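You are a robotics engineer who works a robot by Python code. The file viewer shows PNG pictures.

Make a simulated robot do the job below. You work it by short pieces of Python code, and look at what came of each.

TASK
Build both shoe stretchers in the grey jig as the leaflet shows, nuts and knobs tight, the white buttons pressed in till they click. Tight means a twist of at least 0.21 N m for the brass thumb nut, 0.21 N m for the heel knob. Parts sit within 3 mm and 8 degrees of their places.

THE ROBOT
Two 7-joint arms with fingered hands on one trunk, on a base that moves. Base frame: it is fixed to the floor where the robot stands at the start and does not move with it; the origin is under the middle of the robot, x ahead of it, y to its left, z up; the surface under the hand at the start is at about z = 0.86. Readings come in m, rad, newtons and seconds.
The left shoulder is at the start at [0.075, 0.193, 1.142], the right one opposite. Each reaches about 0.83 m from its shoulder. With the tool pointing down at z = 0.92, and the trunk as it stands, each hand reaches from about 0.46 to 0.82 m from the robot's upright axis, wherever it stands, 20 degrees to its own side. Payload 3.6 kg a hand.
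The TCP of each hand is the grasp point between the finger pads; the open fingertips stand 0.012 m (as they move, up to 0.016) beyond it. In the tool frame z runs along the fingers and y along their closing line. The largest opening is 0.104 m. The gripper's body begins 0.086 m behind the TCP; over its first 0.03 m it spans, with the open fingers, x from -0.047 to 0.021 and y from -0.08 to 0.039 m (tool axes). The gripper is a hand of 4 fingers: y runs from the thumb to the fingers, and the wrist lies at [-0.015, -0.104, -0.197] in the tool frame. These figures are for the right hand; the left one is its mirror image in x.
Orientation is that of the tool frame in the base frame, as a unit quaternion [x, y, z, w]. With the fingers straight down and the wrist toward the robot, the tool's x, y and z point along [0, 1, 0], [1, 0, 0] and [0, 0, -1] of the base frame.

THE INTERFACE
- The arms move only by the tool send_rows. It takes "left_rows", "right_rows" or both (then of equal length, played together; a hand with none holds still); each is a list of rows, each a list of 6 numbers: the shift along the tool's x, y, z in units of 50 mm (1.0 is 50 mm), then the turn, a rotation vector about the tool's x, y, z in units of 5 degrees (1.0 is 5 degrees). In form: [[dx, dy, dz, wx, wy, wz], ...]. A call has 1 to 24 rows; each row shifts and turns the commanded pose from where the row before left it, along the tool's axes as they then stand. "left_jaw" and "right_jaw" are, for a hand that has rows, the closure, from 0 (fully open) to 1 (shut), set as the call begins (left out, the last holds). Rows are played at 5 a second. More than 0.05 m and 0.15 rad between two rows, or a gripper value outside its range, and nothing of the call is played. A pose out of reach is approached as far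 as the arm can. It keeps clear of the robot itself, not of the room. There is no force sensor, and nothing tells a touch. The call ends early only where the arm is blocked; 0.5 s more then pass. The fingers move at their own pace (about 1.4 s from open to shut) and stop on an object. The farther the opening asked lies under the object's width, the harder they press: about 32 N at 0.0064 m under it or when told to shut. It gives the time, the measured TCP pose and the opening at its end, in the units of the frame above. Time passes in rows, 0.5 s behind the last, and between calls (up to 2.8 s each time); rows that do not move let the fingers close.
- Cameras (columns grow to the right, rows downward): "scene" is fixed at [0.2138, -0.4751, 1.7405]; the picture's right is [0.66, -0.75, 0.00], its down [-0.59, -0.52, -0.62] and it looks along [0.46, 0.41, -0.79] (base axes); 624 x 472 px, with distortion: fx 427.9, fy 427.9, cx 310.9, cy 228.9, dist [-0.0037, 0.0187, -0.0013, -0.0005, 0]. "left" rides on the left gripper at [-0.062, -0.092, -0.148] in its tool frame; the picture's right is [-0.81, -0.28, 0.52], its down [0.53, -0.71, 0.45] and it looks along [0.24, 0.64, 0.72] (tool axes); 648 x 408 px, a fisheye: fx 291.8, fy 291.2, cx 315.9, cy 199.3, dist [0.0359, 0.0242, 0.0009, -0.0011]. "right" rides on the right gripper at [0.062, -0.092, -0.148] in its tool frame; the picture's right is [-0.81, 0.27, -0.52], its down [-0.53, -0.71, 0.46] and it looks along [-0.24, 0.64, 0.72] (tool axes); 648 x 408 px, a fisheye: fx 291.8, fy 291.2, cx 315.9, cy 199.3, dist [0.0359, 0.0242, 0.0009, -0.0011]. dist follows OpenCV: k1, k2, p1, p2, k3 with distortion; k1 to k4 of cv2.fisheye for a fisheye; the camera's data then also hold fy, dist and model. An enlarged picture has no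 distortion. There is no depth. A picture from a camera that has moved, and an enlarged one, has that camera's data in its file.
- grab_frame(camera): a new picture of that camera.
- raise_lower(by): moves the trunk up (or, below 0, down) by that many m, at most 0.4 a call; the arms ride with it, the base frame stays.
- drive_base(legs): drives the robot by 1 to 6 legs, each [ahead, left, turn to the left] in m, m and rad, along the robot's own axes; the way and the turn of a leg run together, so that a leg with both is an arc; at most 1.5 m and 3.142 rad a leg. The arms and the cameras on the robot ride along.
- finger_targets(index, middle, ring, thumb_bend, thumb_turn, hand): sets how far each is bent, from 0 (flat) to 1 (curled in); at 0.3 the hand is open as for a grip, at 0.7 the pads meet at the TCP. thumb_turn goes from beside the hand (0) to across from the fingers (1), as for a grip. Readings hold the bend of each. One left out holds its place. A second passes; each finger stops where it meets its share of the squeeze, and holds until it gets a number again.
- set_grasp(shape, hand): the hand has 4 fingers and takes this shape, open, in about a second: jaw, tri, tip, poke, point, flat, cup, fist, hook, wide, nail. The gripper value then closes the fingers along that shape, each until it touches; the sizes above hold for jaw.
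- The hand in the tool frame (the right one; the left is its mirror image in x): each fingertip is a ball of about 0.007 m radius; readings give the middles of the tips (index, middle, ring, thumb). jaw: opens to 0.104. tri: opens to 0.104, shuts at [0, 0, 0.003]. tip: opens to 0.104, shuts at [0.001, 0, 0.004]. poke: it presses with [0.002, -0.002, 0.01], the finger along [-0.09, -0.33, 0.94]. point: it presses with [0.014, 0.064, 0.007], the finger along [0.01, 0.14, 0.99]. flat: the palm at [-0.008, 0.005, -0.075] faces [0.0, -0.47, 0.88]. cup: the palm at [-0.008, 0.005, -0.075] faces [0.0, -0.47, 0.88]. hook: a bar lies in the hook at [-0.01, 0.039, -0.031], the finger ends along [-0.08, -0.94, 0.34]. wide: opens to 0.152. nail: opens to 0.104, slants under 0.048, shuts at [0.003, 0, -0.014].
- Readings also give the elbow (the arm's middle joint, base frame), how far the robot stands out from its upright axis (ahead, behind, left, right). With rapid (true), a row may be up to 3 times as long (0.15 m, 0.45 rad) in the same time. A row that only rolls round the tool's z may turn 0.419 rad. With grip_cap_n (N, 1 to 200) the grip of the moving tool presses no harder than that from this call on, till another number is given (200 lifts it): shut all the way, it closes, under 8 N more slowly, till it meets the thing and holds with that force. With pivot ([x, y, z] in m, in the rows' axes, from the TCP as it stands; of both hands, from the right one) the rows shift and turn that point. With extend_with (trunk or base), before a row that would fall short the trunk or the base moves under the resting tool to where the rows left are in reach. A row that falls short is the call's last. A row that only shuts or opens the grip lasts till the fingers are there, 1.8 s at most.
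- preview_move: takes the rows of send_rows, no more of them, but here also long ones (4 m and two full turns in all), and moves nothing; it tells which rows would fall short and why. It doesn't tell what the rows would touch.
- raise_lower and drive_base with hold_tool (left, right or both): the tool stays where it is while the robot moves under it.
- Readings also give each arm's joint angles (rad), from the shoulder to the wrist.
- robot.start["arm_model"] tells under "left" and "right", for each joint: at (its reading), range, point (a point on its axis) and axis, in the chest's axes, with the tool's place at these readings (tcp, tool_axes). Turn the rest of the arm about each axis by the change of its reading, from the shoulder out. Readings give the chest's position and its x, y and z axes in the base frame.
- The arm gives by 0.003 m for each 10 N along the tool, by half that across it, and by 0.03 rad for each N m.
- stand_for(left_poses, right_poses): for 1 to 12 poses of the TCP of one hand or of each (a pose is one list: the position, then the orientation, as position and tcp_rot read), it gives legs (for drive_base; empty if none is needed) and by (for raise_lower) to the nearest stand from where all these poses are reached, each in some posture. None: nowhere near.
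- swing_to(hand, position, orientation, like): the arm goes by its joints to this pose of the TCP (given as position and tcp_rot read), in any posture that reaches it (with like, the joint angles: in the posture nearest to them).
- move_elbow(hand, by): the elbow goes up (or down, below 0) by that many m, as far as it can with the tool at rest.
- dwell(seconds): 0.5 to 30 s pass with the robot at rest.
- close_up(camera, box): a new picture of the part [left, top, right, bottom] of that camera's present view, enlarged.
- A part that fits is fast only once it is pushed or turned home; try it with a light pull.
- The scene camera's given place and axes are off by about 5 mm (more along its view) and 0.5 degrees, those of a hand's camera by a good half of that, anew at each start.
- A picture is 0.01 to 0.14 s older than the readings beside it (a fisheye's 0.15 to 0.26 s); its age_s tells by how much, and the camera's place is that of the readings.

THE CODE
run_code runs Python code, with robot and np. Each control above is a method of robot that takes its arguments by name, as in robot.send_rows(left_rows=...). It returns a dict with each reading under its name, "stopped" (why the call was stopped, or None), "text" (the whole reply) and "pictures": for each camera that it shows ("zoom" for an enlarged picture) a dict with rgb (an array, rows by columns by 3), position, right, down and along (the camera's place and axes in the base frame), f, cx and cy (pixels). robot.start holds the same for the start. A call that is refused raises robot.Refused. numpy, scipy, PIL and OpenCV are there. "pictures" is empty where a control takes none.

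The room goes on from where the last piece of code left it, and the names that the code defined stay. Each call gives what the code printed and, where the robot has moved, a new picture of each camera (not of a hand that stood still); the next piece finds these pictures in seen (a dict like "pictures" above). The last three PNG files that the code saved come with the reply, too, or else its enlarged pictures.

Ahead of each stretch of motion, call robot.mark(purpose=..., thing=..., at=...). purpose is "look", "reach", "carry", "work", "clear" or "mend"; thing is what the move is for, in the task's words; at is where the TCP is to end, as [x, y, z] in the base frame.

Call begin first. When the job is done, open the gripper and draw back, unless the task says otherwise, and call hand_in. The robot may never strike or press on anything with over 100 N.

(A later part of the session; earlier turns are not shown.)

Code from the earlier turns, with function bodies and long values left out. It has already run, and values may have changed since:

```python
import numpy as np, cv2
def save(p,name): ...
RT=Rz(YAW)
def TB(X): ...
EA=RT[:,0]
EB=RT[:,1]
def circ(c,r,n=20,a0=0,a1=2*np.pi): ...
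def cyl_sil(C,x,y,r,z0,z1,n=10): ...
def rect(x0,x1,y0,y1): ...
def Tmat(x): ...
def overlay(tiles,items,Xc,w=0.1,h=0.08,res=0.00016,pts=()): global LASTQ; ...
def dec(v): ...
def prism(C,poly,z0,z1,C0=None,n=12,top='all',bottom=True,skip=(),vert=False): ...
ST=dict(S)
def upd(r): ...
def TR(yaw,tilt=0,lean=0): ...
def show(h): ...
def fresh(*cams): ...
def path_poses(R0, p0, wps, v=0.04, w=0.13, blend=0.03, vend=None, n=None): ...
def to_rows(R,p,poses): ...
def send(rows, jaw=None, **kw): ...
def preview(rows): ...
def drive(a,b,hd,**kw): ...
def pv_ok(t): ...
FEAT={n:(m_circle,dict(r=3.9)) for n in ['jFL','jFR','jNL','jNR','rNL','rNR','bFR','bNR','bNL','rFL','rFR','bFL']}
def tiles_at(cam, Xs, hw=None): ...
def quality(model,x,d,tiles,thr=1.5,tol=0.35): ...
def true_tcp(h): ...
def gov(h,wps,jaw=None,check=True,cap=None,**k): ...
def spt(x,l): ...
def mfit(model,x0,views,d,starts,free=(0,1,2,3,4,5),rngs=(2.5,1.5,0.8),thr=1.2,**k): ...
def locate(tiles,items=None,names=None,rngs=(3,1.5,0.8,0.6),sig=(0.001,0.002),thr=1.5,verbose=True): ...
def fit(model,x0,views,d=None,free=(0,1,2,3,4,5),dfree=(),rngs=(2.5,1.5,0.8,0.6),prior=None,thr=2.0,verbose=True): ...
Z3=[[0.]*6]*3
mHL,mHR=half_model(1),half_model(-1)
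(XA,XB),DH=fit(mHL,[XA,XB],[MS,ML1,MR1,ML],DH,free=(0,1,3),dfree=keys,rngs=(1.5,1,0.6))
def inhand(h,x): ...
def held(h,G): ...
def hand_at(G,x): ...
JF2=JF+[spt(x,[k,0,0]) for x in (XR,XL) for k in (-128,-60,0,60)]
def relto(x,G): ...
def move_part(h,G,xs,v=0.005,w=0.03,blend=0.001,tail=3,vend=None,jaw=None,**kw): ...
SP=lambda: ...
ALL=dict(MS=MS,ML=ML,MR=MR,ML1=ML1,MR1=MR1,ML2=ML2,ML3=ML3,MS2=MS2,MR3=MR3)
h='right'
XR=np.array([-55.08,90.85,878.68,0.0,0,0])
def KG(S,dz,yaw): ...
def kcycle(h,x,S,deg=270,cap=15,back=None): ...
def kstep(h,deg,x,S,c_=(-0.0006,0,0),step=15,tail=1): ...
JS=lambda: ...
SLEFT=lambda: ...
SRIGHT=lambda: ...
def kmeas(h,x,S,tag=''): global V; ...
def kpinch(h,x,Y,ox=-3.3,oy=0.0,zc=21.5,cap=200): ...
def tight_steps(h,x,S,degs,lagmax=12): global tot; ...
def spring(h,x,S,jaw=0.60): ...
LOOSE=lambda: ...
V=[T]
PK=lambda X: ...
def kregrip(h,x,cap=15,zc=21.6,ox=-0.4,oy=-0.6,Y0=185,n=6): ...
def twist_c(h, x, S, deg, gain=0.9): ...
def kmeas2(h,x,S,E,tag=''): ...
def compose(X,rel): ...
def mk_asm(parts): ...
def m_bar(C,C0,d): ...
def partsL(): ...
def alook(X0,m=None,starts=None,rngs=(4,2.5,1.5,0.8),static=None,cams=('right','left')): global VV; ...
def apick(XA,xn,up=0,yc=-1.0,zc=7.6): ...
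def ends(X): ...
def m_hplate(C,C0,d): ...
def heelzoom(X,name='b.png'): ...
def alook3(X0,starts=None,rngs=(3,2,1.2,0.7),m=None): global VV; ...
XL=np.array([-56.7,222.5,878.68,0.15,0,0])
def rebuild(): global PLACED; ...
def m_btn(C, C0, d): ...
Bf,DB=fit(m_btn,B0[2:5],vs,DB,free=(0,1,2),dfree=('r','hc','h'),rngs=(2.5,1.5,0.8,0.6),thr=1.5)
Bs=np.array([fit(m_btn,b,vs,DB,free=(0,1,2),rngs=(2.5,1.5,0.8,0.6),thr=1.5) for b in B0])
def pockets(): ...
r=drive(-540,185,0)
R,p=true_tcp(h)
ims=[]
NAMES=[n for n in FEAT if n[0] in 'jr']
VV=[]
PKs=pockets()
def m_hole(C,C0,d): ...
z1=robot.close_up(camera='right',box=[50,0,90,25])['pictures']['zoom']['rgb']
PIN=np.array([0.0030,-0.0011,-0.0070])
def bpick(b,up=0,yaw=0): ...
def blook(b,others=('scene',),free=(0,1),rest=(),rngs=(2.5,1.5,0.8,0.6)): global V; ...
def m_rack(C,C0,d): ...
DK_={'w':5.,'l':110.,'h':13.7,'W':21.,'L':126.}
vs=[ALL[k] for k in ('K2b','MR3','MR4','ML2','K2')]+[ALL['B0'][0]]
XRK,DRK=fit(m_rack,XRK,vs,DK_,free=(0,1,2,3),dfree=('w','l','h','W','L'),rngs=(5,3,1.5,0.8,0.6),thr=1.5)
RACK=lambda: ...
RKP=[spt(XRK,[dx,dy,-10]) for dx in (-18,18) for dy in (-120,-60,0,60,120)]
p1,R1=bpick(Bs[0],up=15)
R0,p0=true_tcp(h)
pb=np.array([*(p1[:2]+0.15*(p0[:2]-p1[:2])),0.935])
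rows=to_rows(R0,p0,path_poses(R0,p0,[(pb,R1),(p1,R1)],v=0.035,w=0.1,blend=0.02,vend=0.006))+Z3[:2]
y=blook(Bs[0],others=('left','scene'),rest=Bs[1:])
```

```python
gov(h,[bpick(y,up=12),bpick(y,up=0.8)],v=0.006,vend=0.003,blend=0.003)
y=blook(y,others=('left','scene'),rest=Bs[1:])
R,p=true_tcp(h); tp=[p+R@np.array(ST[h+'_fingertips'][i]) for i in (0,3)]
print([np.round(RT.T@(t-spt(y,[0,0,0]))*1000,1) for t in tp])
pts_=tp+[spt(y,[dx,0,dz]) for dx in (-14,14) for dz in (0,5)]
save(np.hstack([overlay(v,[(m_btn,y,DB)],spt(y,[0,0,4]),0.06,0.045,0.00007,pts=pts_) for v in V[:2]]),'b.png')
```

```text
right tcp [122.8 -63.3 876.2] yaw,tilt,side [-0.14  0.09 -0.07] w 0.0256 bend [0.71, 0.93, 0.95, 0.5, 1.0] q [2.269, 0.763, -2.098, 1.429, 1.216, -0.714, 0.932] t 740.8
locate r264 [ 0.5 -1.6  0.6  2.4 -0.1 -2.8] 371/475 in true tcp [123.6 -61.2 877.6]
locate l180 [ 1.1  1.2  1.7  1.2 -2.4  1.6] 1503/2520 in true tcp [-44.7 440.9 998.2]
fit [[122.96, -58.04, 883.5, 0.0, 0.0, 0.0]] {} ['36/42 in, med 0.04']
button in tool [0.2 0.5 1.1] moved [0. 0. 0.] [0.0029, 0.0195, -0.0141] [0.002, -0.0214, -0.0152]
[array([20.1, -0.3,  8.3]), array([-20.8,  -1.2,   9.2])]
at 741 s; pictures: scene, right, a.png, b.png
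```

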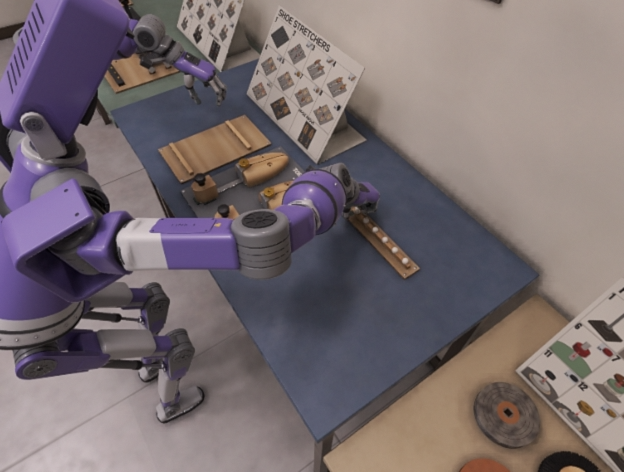

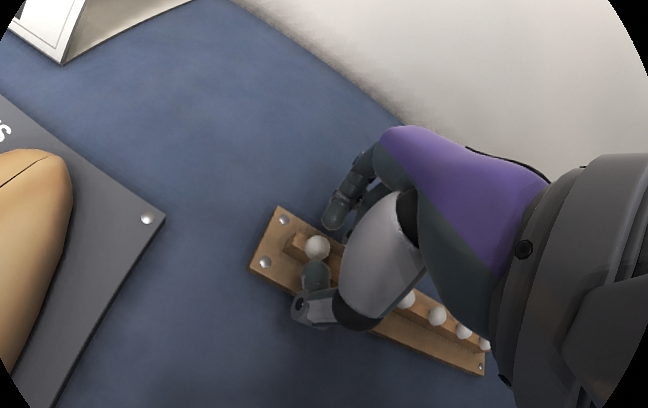

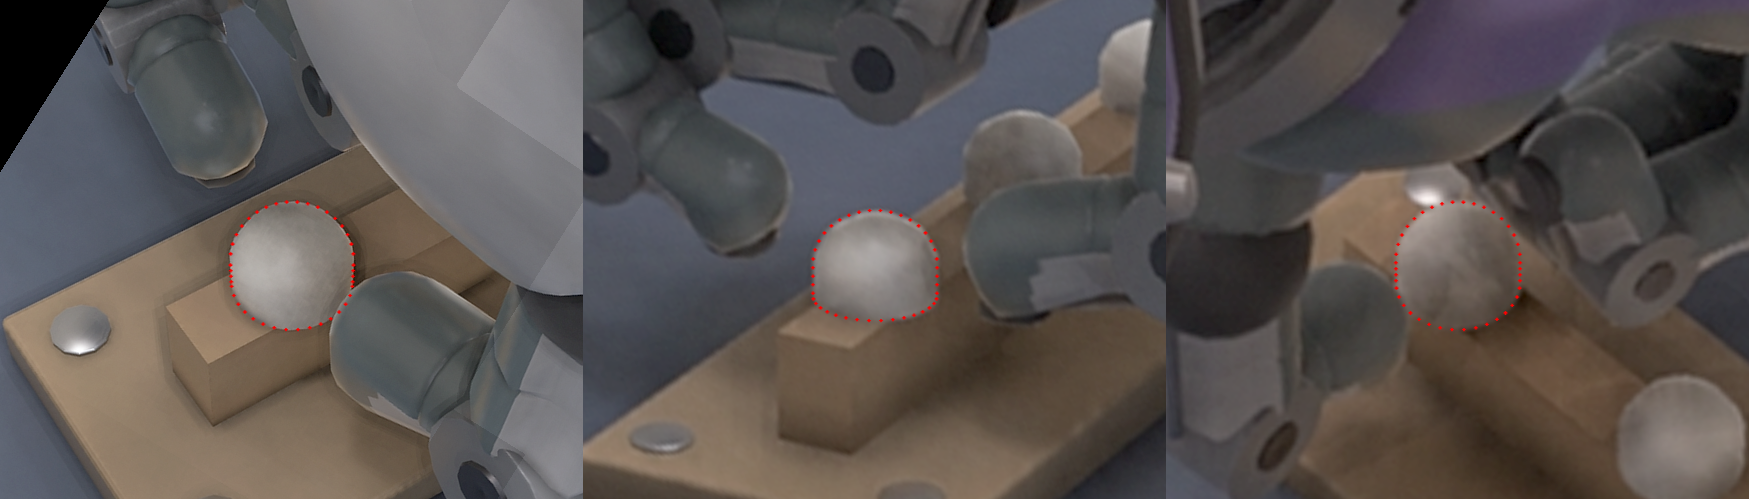

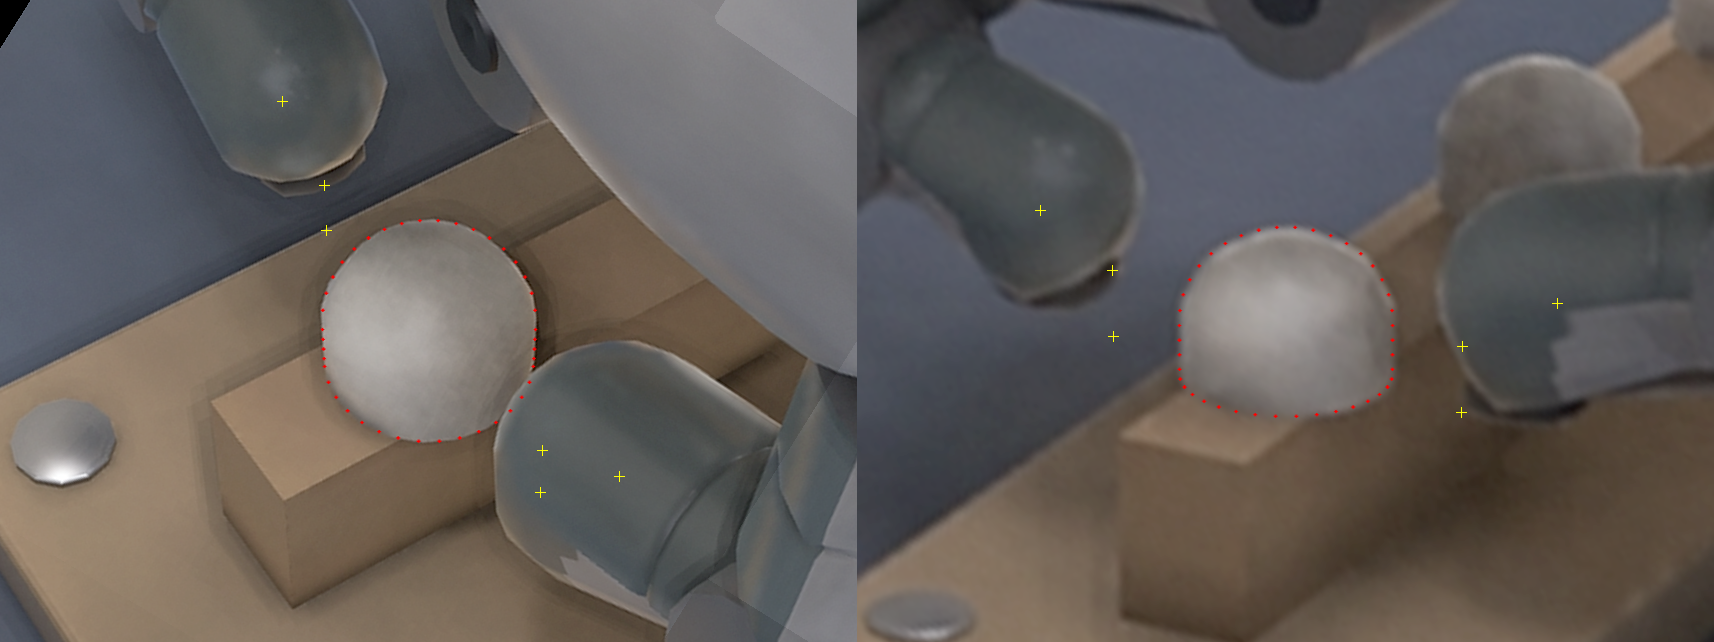

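```python
PIN=np.array([0.0026,-0.0008,-0.0091])
def bclose(y,cap=5,n=7):
    R,p=true_tcp(h); rows=to_rows(R,p,[bpick(y)]); print('corr',np.round(np.array(rows[0])*[50,50,50,5,5,5],1))
    send({h:rows+[[0.]*6]*n},{h:1.0},grip_cap_n=cap); fresh(h); show(h)
def btips(y):
    R,p=true_tcp(h); tp=[p+R@np.array(ST[h+'_fingertips'][i]) for i in (0,3)]
    print('tips rel button (tool axes, z up)',[np.round(R.T@(t-spt(y,[0,0,0]))*1000*[1,1,-1],1).tolist() for t in tp]); return tp
bclose(y)
y=blook(y,others=('left','scene'),rest=Bs[1:]); tp=btips(y)
save(np.hstack([overlay(v,[(m_btn,y,DB)],spt(y,[0,0,4]),0.06,0.045,0.00007,pts=tp) for v in V[:2]]),'b.png')
```

```text
corr [ 0.6  0.1  3.2  0.2  0.1 -0. ]
right tcp [121.5 -62.3 874.5] yaw,tilt,side [ 0.34 -0.43  0.19] w 0.0099 bend [0.74, 0.99, 1.0, 0.5, 1.0] q [2.262, 0.763, -2.096, 1.421, 1.237, -0.709, 0.908] t 742.9
locate r265 [-0.  -1.6  1.5  3.  -0.8 -1.3] 366/467 in true tcp [122.8 -61.1 874.3]
locate l181 [ 1.   1.2  1.8  1.3 -2.2  1.7] 1471/2484 in true tcp [-44.5 440.8 998.1]
fit [[122.21, -57.66, 883.5, 0.0, 0.0, 0.0]] {} ['29/42 in, med 0.08']
button in tool [ 0.9  0.2 -0.1] moved [-0.7  0.4  0. ] [0.0026, 0.0106, -0.0143] [0.0027, -0.0139, -0.0154]
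tips rel button (tool axes, z up) [[-0.9, 11.2, 5.1], [-0.8, -13.3, 6.2]]
at 743 s; pictures: scene, right, a.png, b.png
```

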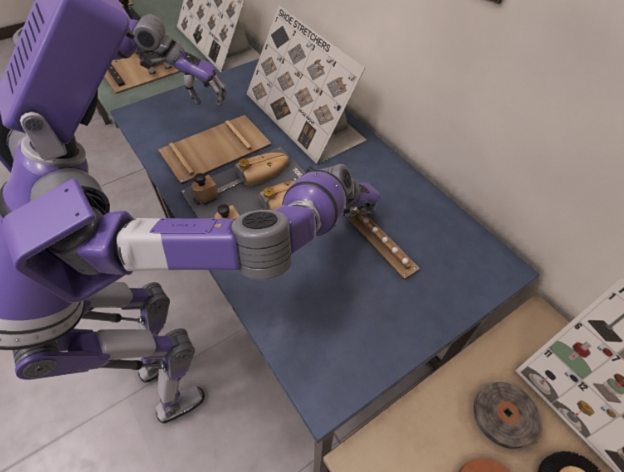

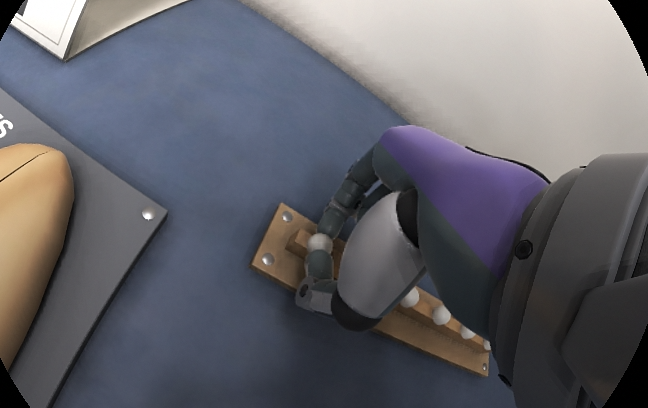

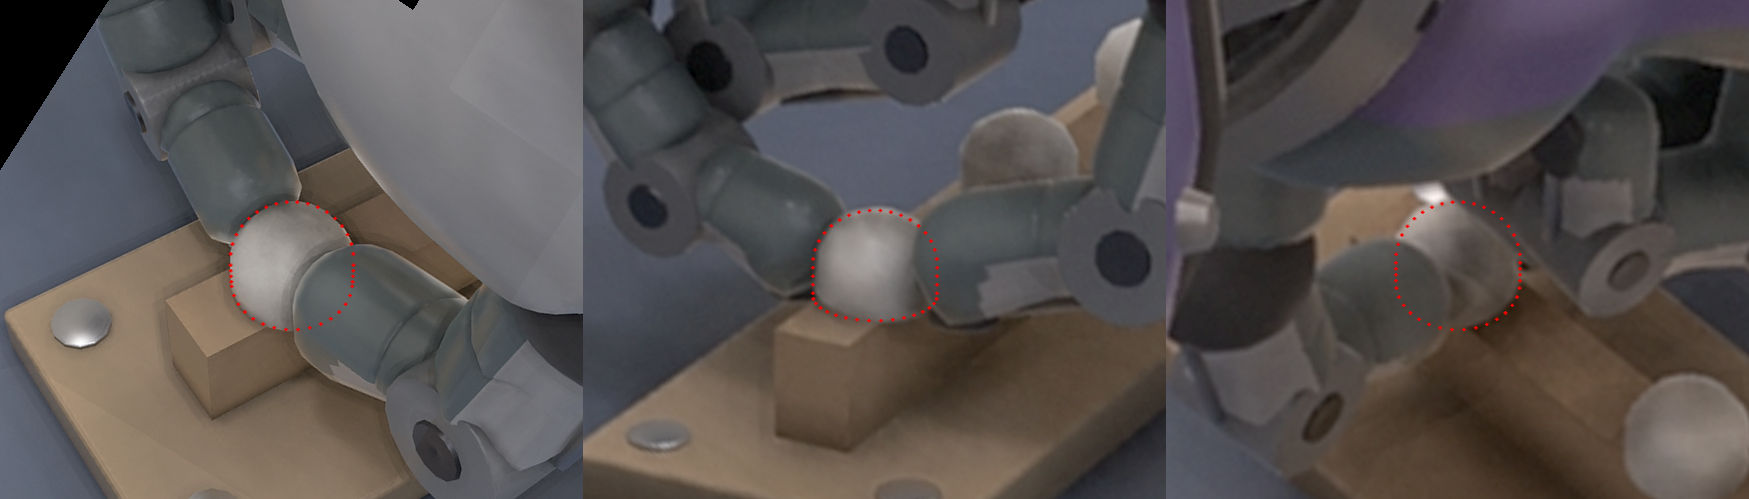

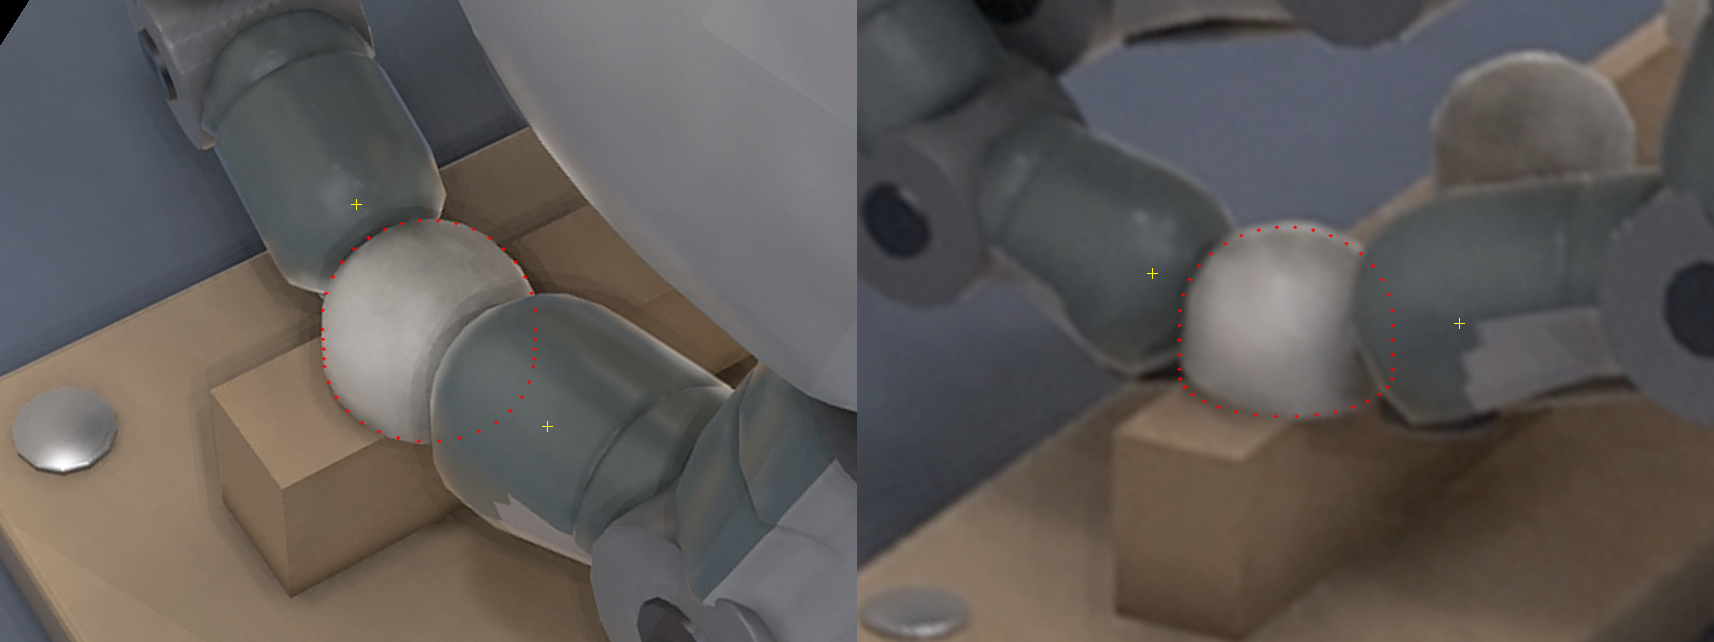

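```python
G=inhand(h,y)
robot.mark(purpose='carry',thing='white button',at=[float(v) for v in hand_at(G,PKs['LLf']+[0,0,4,-40,0,0])[0]])
R,p=true_tcp(h); send({h:to_rows(R,p,[(p+[0,0,d],R) for d in (0.003,0.008,0.015,0.022)])+Z3}); fresh(); show(h)
x=held(h,G); V=[]
for cam in (h,'left','scene'):
    T=tiles_at(cam,[spt(x,[0,0,0]),spt(x,[12,0,8]),spt(x,[-12,0,8]),spt(x,[0,0,-20])]+([] if cam=='scene' else [spt(c,[0,0,4]) for c in Bs[1:]]+list(JF2)+RKP+[spt(XR,[100,-20,15]),spt(XR,[20,-30,15])]))
    if cam!='scene': locate(T,SP()+RACK()+[(m_btn,c,DB) for c in Bs[1:]],NAMES,rngs=(4,2.5,1.5,0.8,0.6))
    V.append(T)
x=held(h,G); print(ST[h+'_fingertips'])
save(np.hstack([overlay(v,[(m_btn,x,DB)],spt(x,[0,0,-3]),0.045,0.055,0.00008,pts=[spt(x,[0,0,-d]) for d in (4,8,12)]) for v in V]),'a.png')
```

```text
right tcp [121.4 -61.5 894.4] yaw,tilt,side [ 0.27 -0.27  0.21] w 0.0098 bend [0.74, 0.99, 1.0, 0.5, 1.0] q [2.321, 0.77, -2.11, 1.442, 1.281, -0.735, 0.887] t 744.4
locate r266 [ 0.1 -1.4  0.8  2.4  0.2 -2.8] 475/590 in true tcp [122.6 -61.  895.1]
locate l182 [ 1.2  1.1  2.1  0.6 -2.2  1.8] 1509/2490 in true tcp [-44.6 440.7 997.8]
[[0.0026, 0.0106, -0.0143], [-0.0095, -0.0021, -0.0574], [-0.025, -0.0052, -0.0645], [0.0027, -0.0139, -0.0154]]
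at 744 s; pictures: scene, right, a.png
```

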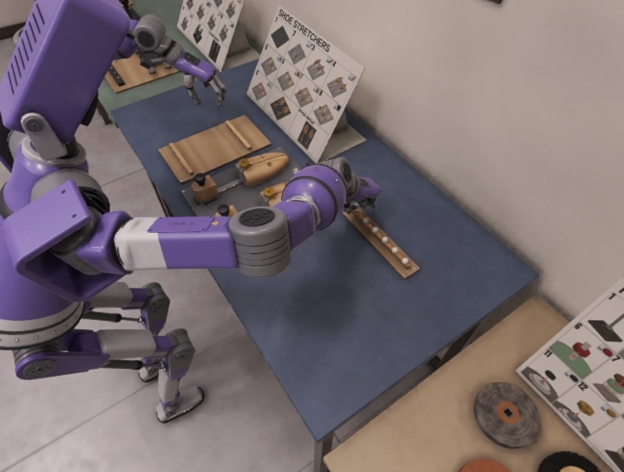

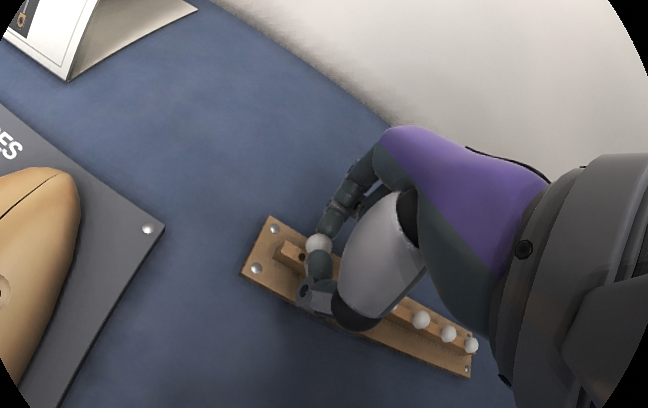

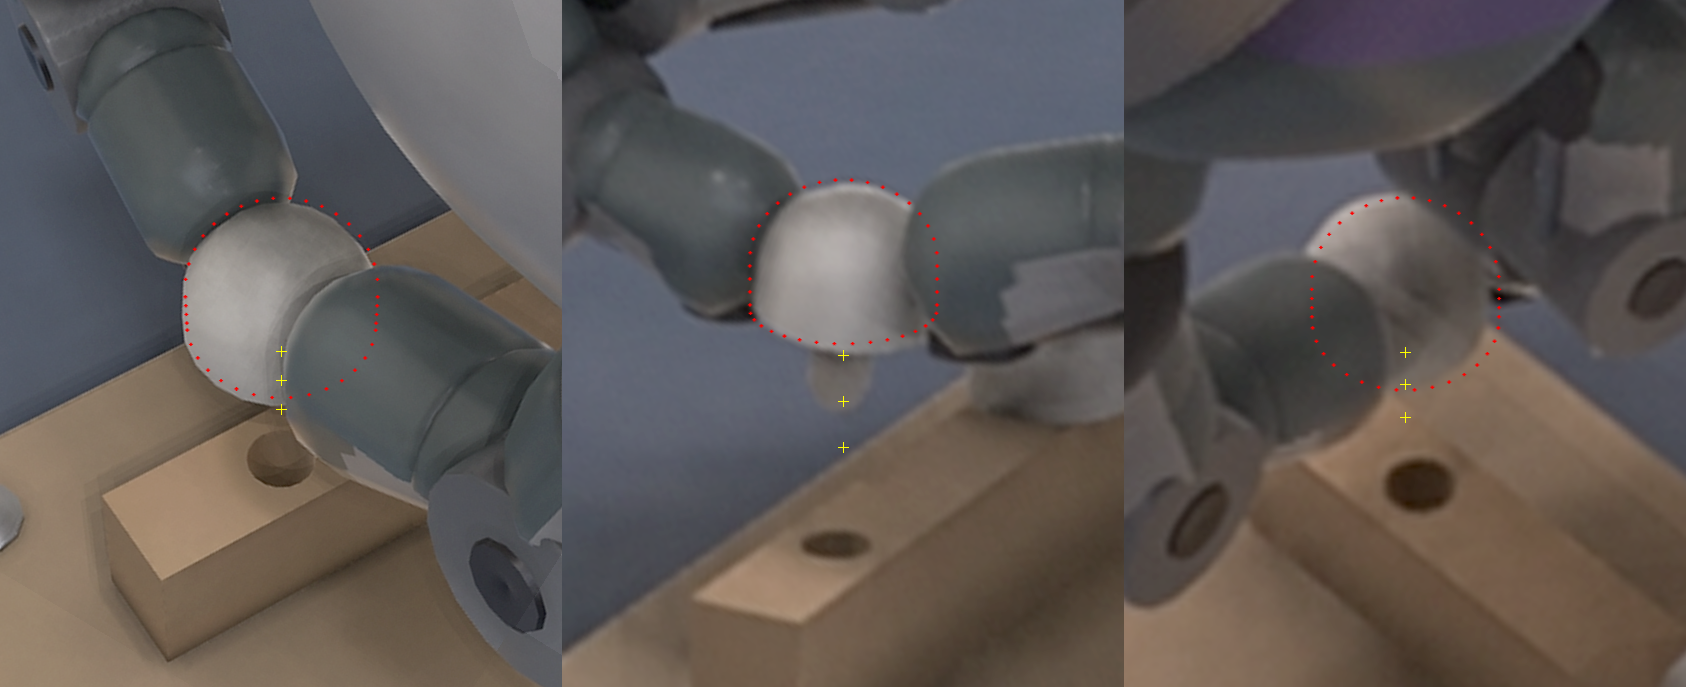

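```python
def m_btn2(C,C0,d):
    L=m_btn(C,C0,d); az=dec(np.arctan2(C[1],C[0])); el=dec(np.arctan2(C[2],np.hypot(C[0],C[1]))); z0=-7.2*np.tan(el)-0.3
    if el<0.75:
        if z0>-5.0: L+=cyl_sil(C,0,0,d['sr'],-d['sl']+2.2,z0,6)
        L.append(circ([0,0,-d['sl']],d['st'],9,az-1.3,az+1.3))
    return L
DB.update(sr=2.5,sl=7.8,st=1.5)
x,D2=fit(m_btn2,x+[0,0,-0.6,0,0,0],V,DB,free=(0,1,2,4,5),dfree=('sr','sl','st'),rngs=(1.2,0.8,0.6,0.5),thr=1.2,prior=[2,2,2,5,5,5])
print(relto(x,held(h,G)))
save(np.hstack([overlay(v,[(m_btn2,x,D2)],spt(x,[0,0,-1]),0.035,0.035,0.00006) for v in V]),'a.png')
```

```text
fit [[121.44, -57.04, 904.61, -0.07, -4.39, -2.67]] {'sr': 2.41, 'sl': 8.16, 'st': 1.83} ['31/42 in, med 0.14', '43/63 in, med 0.19', '24/42 in, med 0.21']
[-0.54  0.45  0.24  0.   -4.38 -2.68]
at 744 s; pictures: a.png
```

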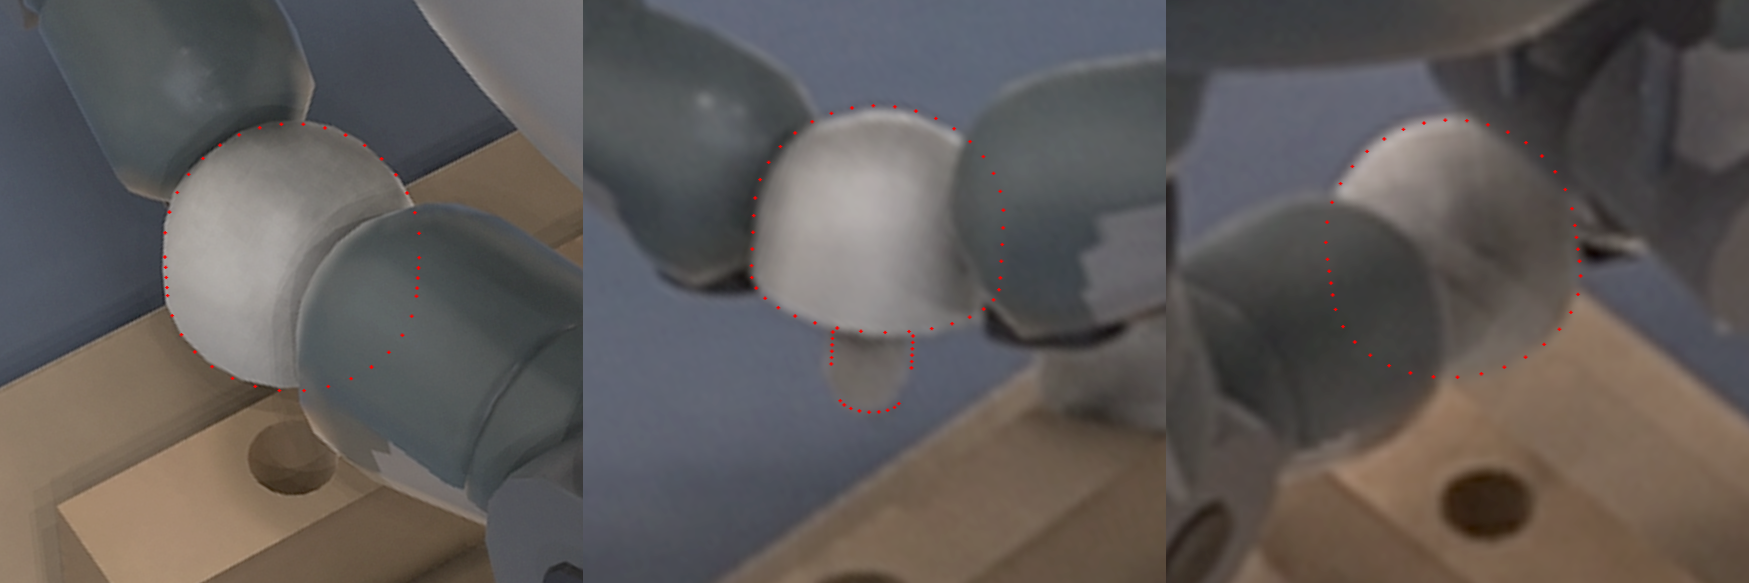

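```python
DB.update(sr=2.5,sl=8.1,st=1.7)
x[4]=-5.8; x[3]=0
G=inhand(h,x)
def BG(k,dz,yaw): return np.r_[PKs[k][:2],PKs[k][2]+dz,yaw,0,0]
def bcarry(k,yaw,x,zt=938,dz=12.5,via=None):
    goal=BG(k,dz,yaw); d=goal[:2]-x[:2]
    xs=[np.r_[x[:2]+0.08*d,zt-6,0.1*yaw,x[4]*0.8,x[5]*0.8]]+(via or [])+[np.r_[x[:2]+0.93*d,zt,yaw,0,0],goal]
    R,p=true_tcp(h); rows=to_rows(R,p,path_poses(R,p,[hand_at(G,x_) for x_ in xs],v=0.035,w=0.12,blend=0.015,vend=0.005))+Z3
    t=preview({h:rows}); assert pv_ok(t),t
    assert send({h:rows}); fresh(h); show(h)
def bcheck(k,others=('left','scene'),prior=[2,2,2,5,4,4]):
    global V
    fresh(h,*others); x0=held(h,G); V=[]; pk=PKs[k]
    pts=[spt(x0,[0,0,2]),spt(x0,[0,0,-10]),spt(x0,[14,0,6]),spt(x0,[-14,0,6])]
    for cam in (h,)+tuple(others):
        T=tiles_at(cam,pts+([] if cam=='scene' else list(JF2)+[spt(v,[0,0,0]) for v in PKs.values()]+[spt(X,[dx,dy,10]) for X in (XL,XR) for dx,dy in ((120,0),(0,30),(0,-30))]))
        if T and cam!='scene': locate(T,SP(),NAMES,rngs=(4,2.5,1.5,0.8,0.6),verbose=False)
        if T: V.append(T)
    x0=held(h,G); vis=[T for T in V if quality(m_btn2,x0,DB,T,tol=1.2).mean()>0.45] or V[:2]
    x=mfit(m_btn2,x0,vis,DB,[np.zeros(6),np.r_[0,0,-1,0,0,0],np.r_[0,0,1,0,0,0]],free=(0,1,2,4,5),rngs=(1.5,1,0.7),thr=1.2,prior=prior)
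    Rx,_=Tmat(x); ax=RT.T@Rx[:,2]; tip=TB(spt(x,[0,0,-DB['sl']]))*1000-pk[:3]
    print('head',np.round(x[:3]-pk[:3],2),'tip',np.round(tip,2),'axis lean a,b (deg)',np.round(np.degrees(ax[:2]),1),'in-hand',relto(x,x0),ST[h+'_fingertips'][0],ST[h+'_fingertips'][3])
    save(np.hstack([overlay(v,[(m_btn2,x,DB),(m_hole,pk,{})],spt(x,[0,0,-2]),0.045,0.045,0.00008) for v in V]),'a.png'); return x
bcarry('LLf',-45,x)
x=bcheck('LLf')
```

```text
right tcp [ 11.2 241.7 908.2] yaw,tilt,side [-44.53  -5.79   3.16] w 0.0087 bend [0.74, 0.97, 0.99, 0.5, 1.0] q [2.32, -0.003, -1.948, 1.426, 1.377, -1.513, 2.234] t 747.7
fit [[13.8, 245.92, 916.6, -45.09, 1.48, 5.25]] {} ['30/42 in, med 0.06', '28/51 in, med 0.12', '5/42 in, med 0.71']
head [ 1.69  2.09 11.74] tip [2.07 2.76 3.68] axis lean a,b (deg) [-2.7 -4.7] in-hand [-0.15  0.49 -0.43 -0.    1.61  5.13] [0.004, 0.0115, -0.0139] [0.0027, -0.0139, -0.0154]
at 748 s; pictures: scene, right, a.png
```

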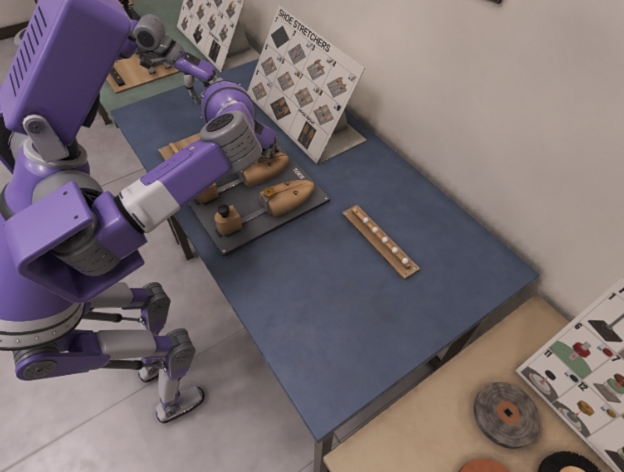

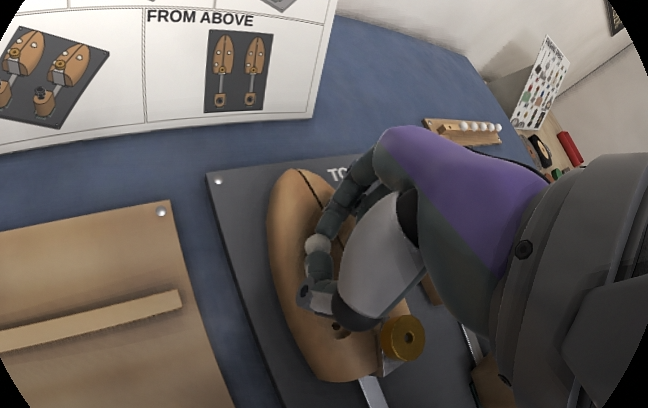

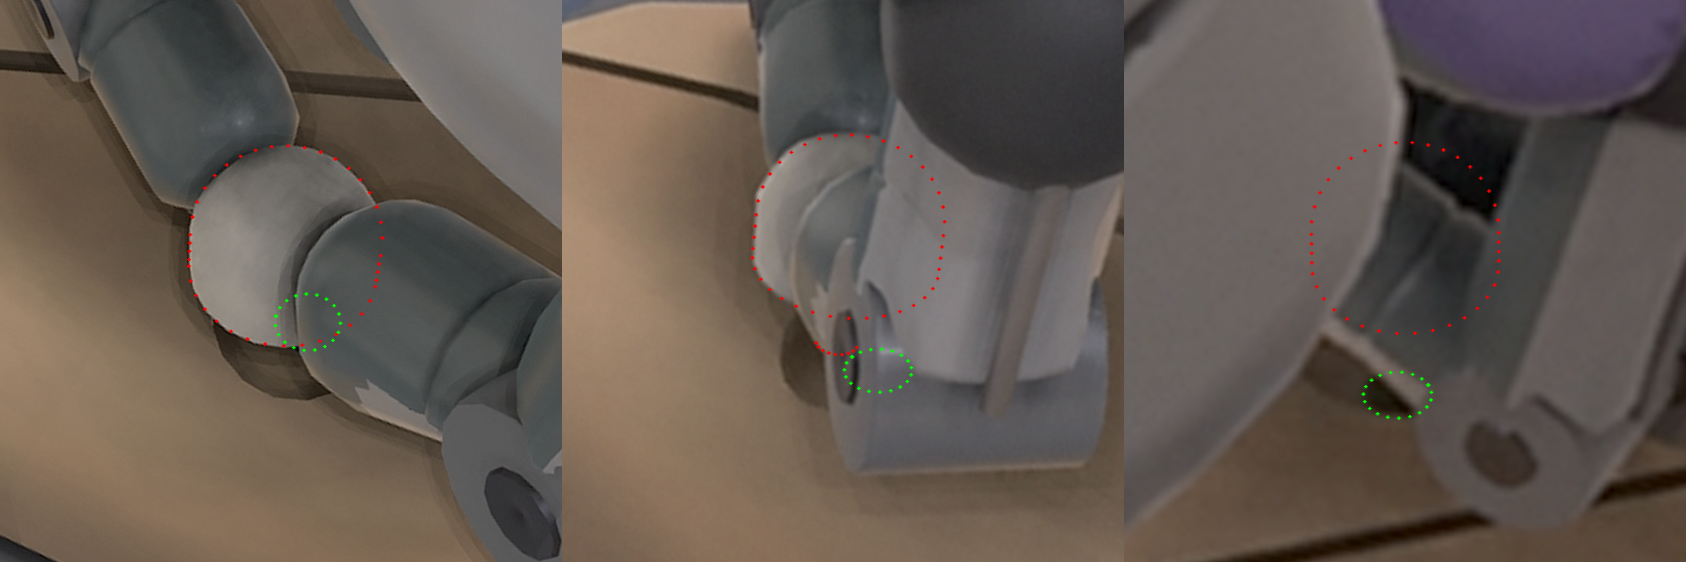

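```python
def settilt(x,pitch=None,roll=None):
    c=spt(x,[0,0,5]); y=np.array(x,float)
    if pitch is not None: y[4]=pitch
    if roll is not None: y[5]=roll
    y[:3]+=TB(c)*1000-TB(spt(y,[0,0,5]))*1000; return y
x=settilt(x,pitch=0.5,roll=4.0); G=inhand(h,x)
move_part(h,G,[BG('LLf',9.6,-45)],v=0.002,w=0.03,tail=3)
x=bcheck('LLf',others=('left',),prior=[2,2,2,5,1.5,2])
```

```text
right tcp [  9.4 237.8 904.5] yaw,tilt,side [-44.76  -5.14  -0.96] w 0.0087 bend [0.74, 0.97, 0.99, 0.5, 1.0] q [2.292, -0.033, -1.932, 1.365, 1.388, -1.58, 2.166] t 749.2
fit [[11.73, 242.85, 914.18, -45.02, -0.14, -2.19]] {} ['31/42 in, med 0.04', '25/51 in, med 0.11']
head [-0.38 -0.98  9.32] tip [-0.58 -1.21  1.23] axis lean a,b (deg) [1.5 1.6] in-hand [-0.24  0.05  0.31  0.    0.11 -2.07] [0.004, 0.0115, -0.0139] [0.0027, -0.0139, -0.0154]
at 749 s; pictures: scene, right, a.png
```

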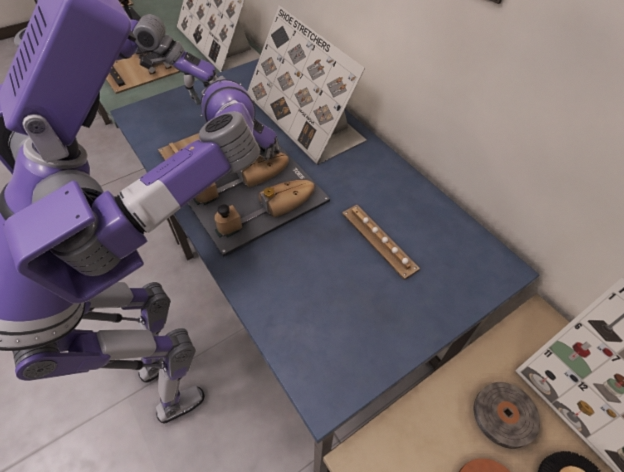

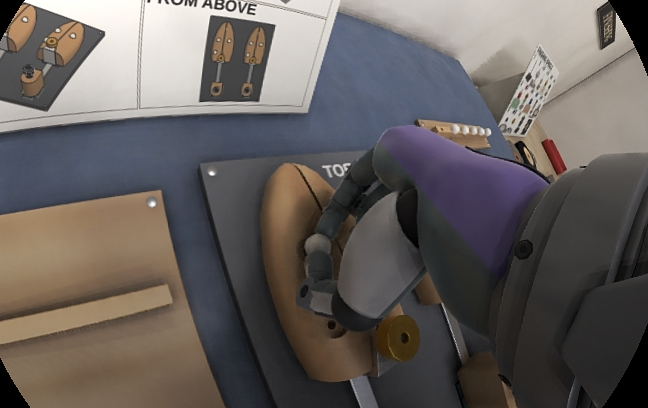

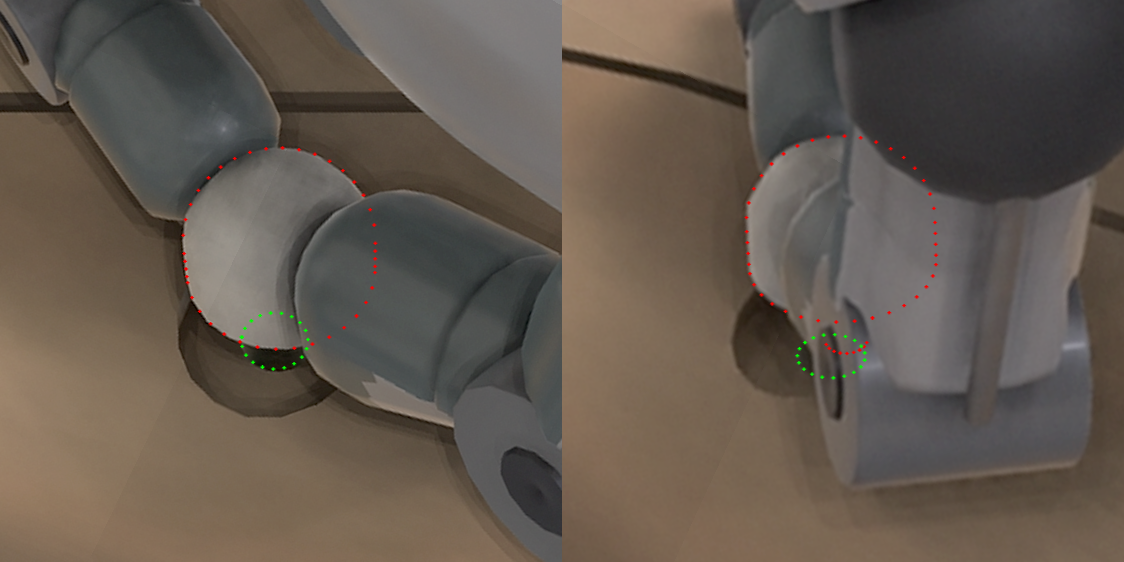

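```python
x=settilt(x,pitch=0,roll=-1.0); G=inhand(h,x)
move_part(h,G,[BG('LLf',8.9,-45),BG('LLf',5.2,-45)],v=0.0013,w=0.03,tail=3,blend=0.0003)
x=bcheck('LLf',others=('left',),prior=[2,2,2,5,3,3])
```

```text
right tcp [  9.3 239.5 903.2] yaw,tilt,side [-44.72  -5.51  -0.14] w 0.0087 bend [0.74, 0.97, 0.99, 0.5, 1.0] q [2.288, -0.023, -1.932, 1.381, 1.375, -1.566, 2.185] t 751.1
fit [[11.72, 243.44, 911.53, -45.02, 3.32, 0.32]] {} ['32/42 in, med 0.05', '30/51 in, med 0.08']
head [-0.39 -0.4   6.67] tip [-0.69 -0.03 -1.42] axis lean a,b (deg) [ 2.1 -2.6] in-hand [-0.22  0.06  0.06  0.    3.11  0.33] [0.004, 0.0115, -0.0139] [0.0027, -0.0139, -0.0154]
at 751 s; pictures: scene, a.png
```

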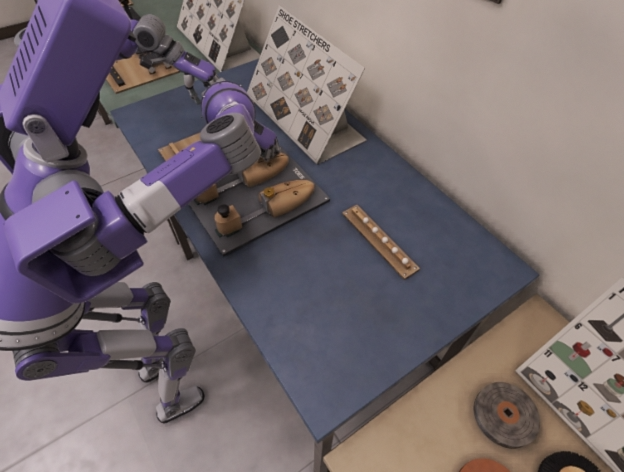

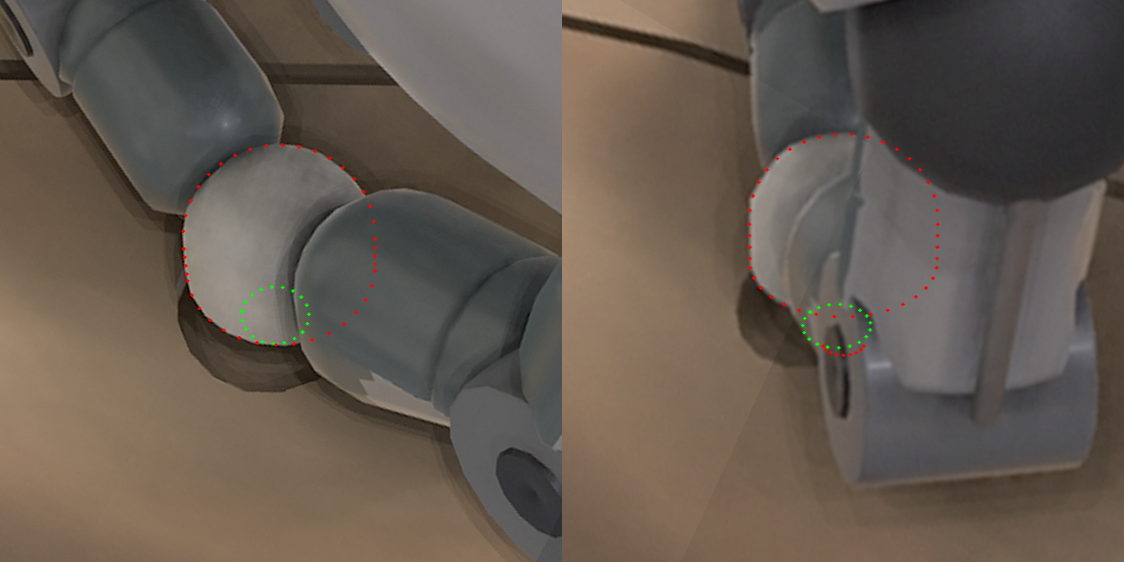

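```python
R,p=true_tcp(h); send({h:to_rows(R,p,[(p+EA*0.0002*i+EB*0.00015*i-[0,0,0.0011*i],R) for i in (1,2)])+Z3[:2]}); fresh(h); show(h)
x=bcheck('LLf',others=('left',),prior=[2,2,2,5,3,3])
```

```text
right tcp [  9.6 239.2 899.2] yaw,tilt,side [-44.83  -5.37  -0.07] w 0.0101 bend [0.74, 0.99, 1.0, 0.5, 1.0] q [2.283, -0.026, -1.932, 1.377, 1.37, -1.564, 2.187] t 752.4
fit [[12.32, 243.94, 910.48, -45.03, -2.75, -1.24]] {} ['32/42 in, med 0.08', '26/51 in, med 0.08']
head [0.21 0.11 5.62] tip [ 0.36 -0.29 -2.47] axis lean a,b (deg) [-1.1  2.8] in-hand [ 0.03  0.07  0.81  0.   -2.85 -1.33] [0.0037, 0.0103, -0.0141] [0.0027, -0.0139, -0.0154]
at 752 s; pictures: scene, a.png
```

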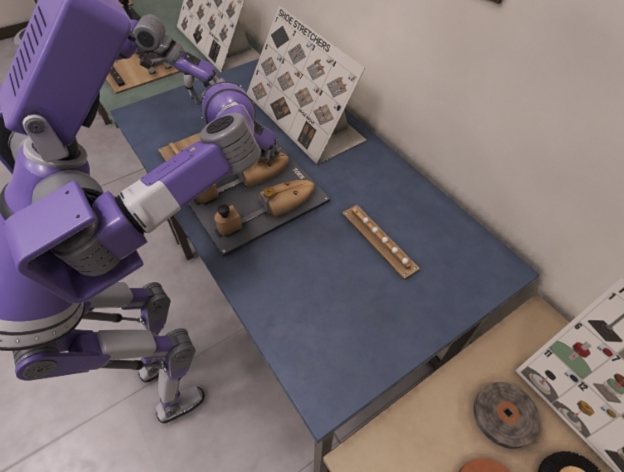

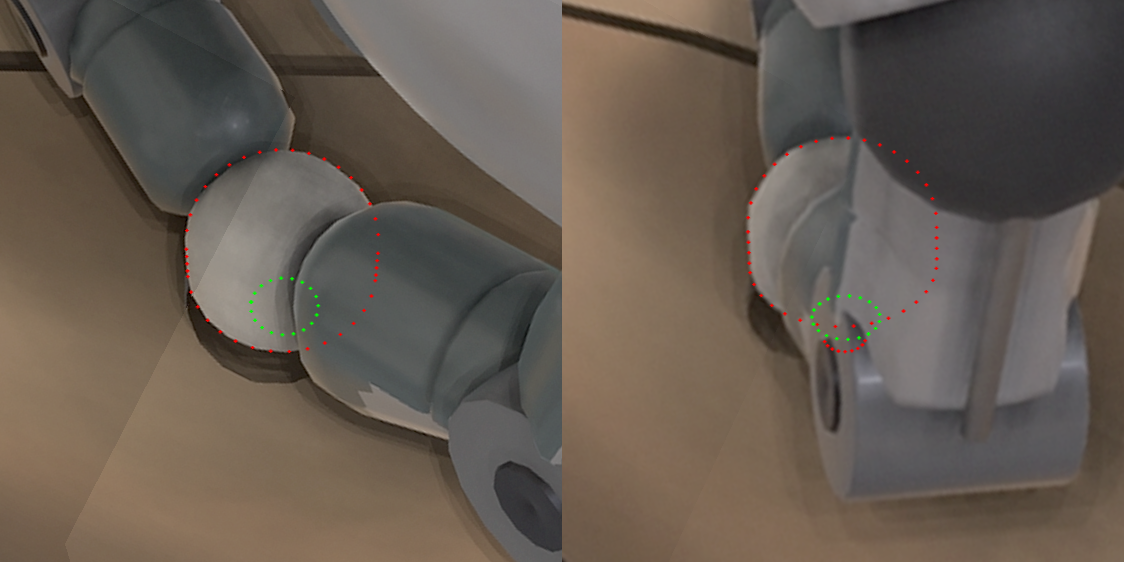

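```python
def brelease(k,up=0.018):
    R,p=true_tcp(h); robot.mark(purpose='clear',thing='white button',at=[float(v) for v in p+[0,0,up]])
    send({h:[[0.]*6]*3+to_rows(R,p,[(p+[0,0,d*up],R) for d in (0.12,0.4,0.75,1)])+Z3[:1]},{h:1-0.025/0.104}); fresh(h); show(h)
def bseat(k,others=('left','scene'),z0=(0,1.5,3,4.5)):
    global V
    fresh(h,*others); V=[]; pk=PKs[k]; x0=np.r_[pk[:3],0,0,0]
    for cam in (h,)+tuple(others):
        T=tiles_at(cam,[spt(pk,[0,0,6]),spt(pk,[14,0,6]),spt(pk,[-14,0,6])]+([] if cam=='scene' else list(JF2)+[spt(v,[0,0,0]) for v in PKs.values()]+[spt(X,[dx,dy,10]) for X in (XL,XR) for dx,dy in ((120,0),(0,30),(0,-30))]))
        if T and cam!='scene': locate(T,SP(),NAMES,rngs=(4,2.5,1.5,0.8,0.6),verbose=False)
        if T: V.append(T)
    x=mfit(m_btn,x0,V,DB,[np.r_[0,0,dz,0,0,0] for dz in z0],free=(0,1,2,4,5),rngs=(1.5,1,0.7),thr=1.2,prior=[1,1,3,5,3,3])
    print(k,'head',np.round(x[:3]-pk[:3],2),'tilt',np.round(x[4:],1))
    save(np.hstack([overlay(v,it,spt(pk,[0,0,6]),0.035,0.035,0.00011) for v in V for it in ([],[(m_btn,x,DB)])]),'a.png'); return x
brelease('LLf'); BTN={}; BTN['LLf']=bseat('LLf')
```

```text
right tcp [ 10.2 239.5 917. ] yaw,tilt,side [-44.72  -5.37  -0.06] w 0.0261 bend [0.71, 0.93, 0.95, 0.5, 1.0] q [2.306, -0.019, -1.909, 1.379, 1.386, -1.588, 2.169] t 755.1
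fit [[11.73, 243.64, 906.03, 0.0, -0.31, -0.24]] {} ['35/42 in, med 0.07', '21/42 in, med 0.15', '17/42 in, med 0.28']
LLf head [-0.37 -0.19  1.17] tilt [-0.3 -0.2]
at 755 s; pictures: scene, right, a.png
```

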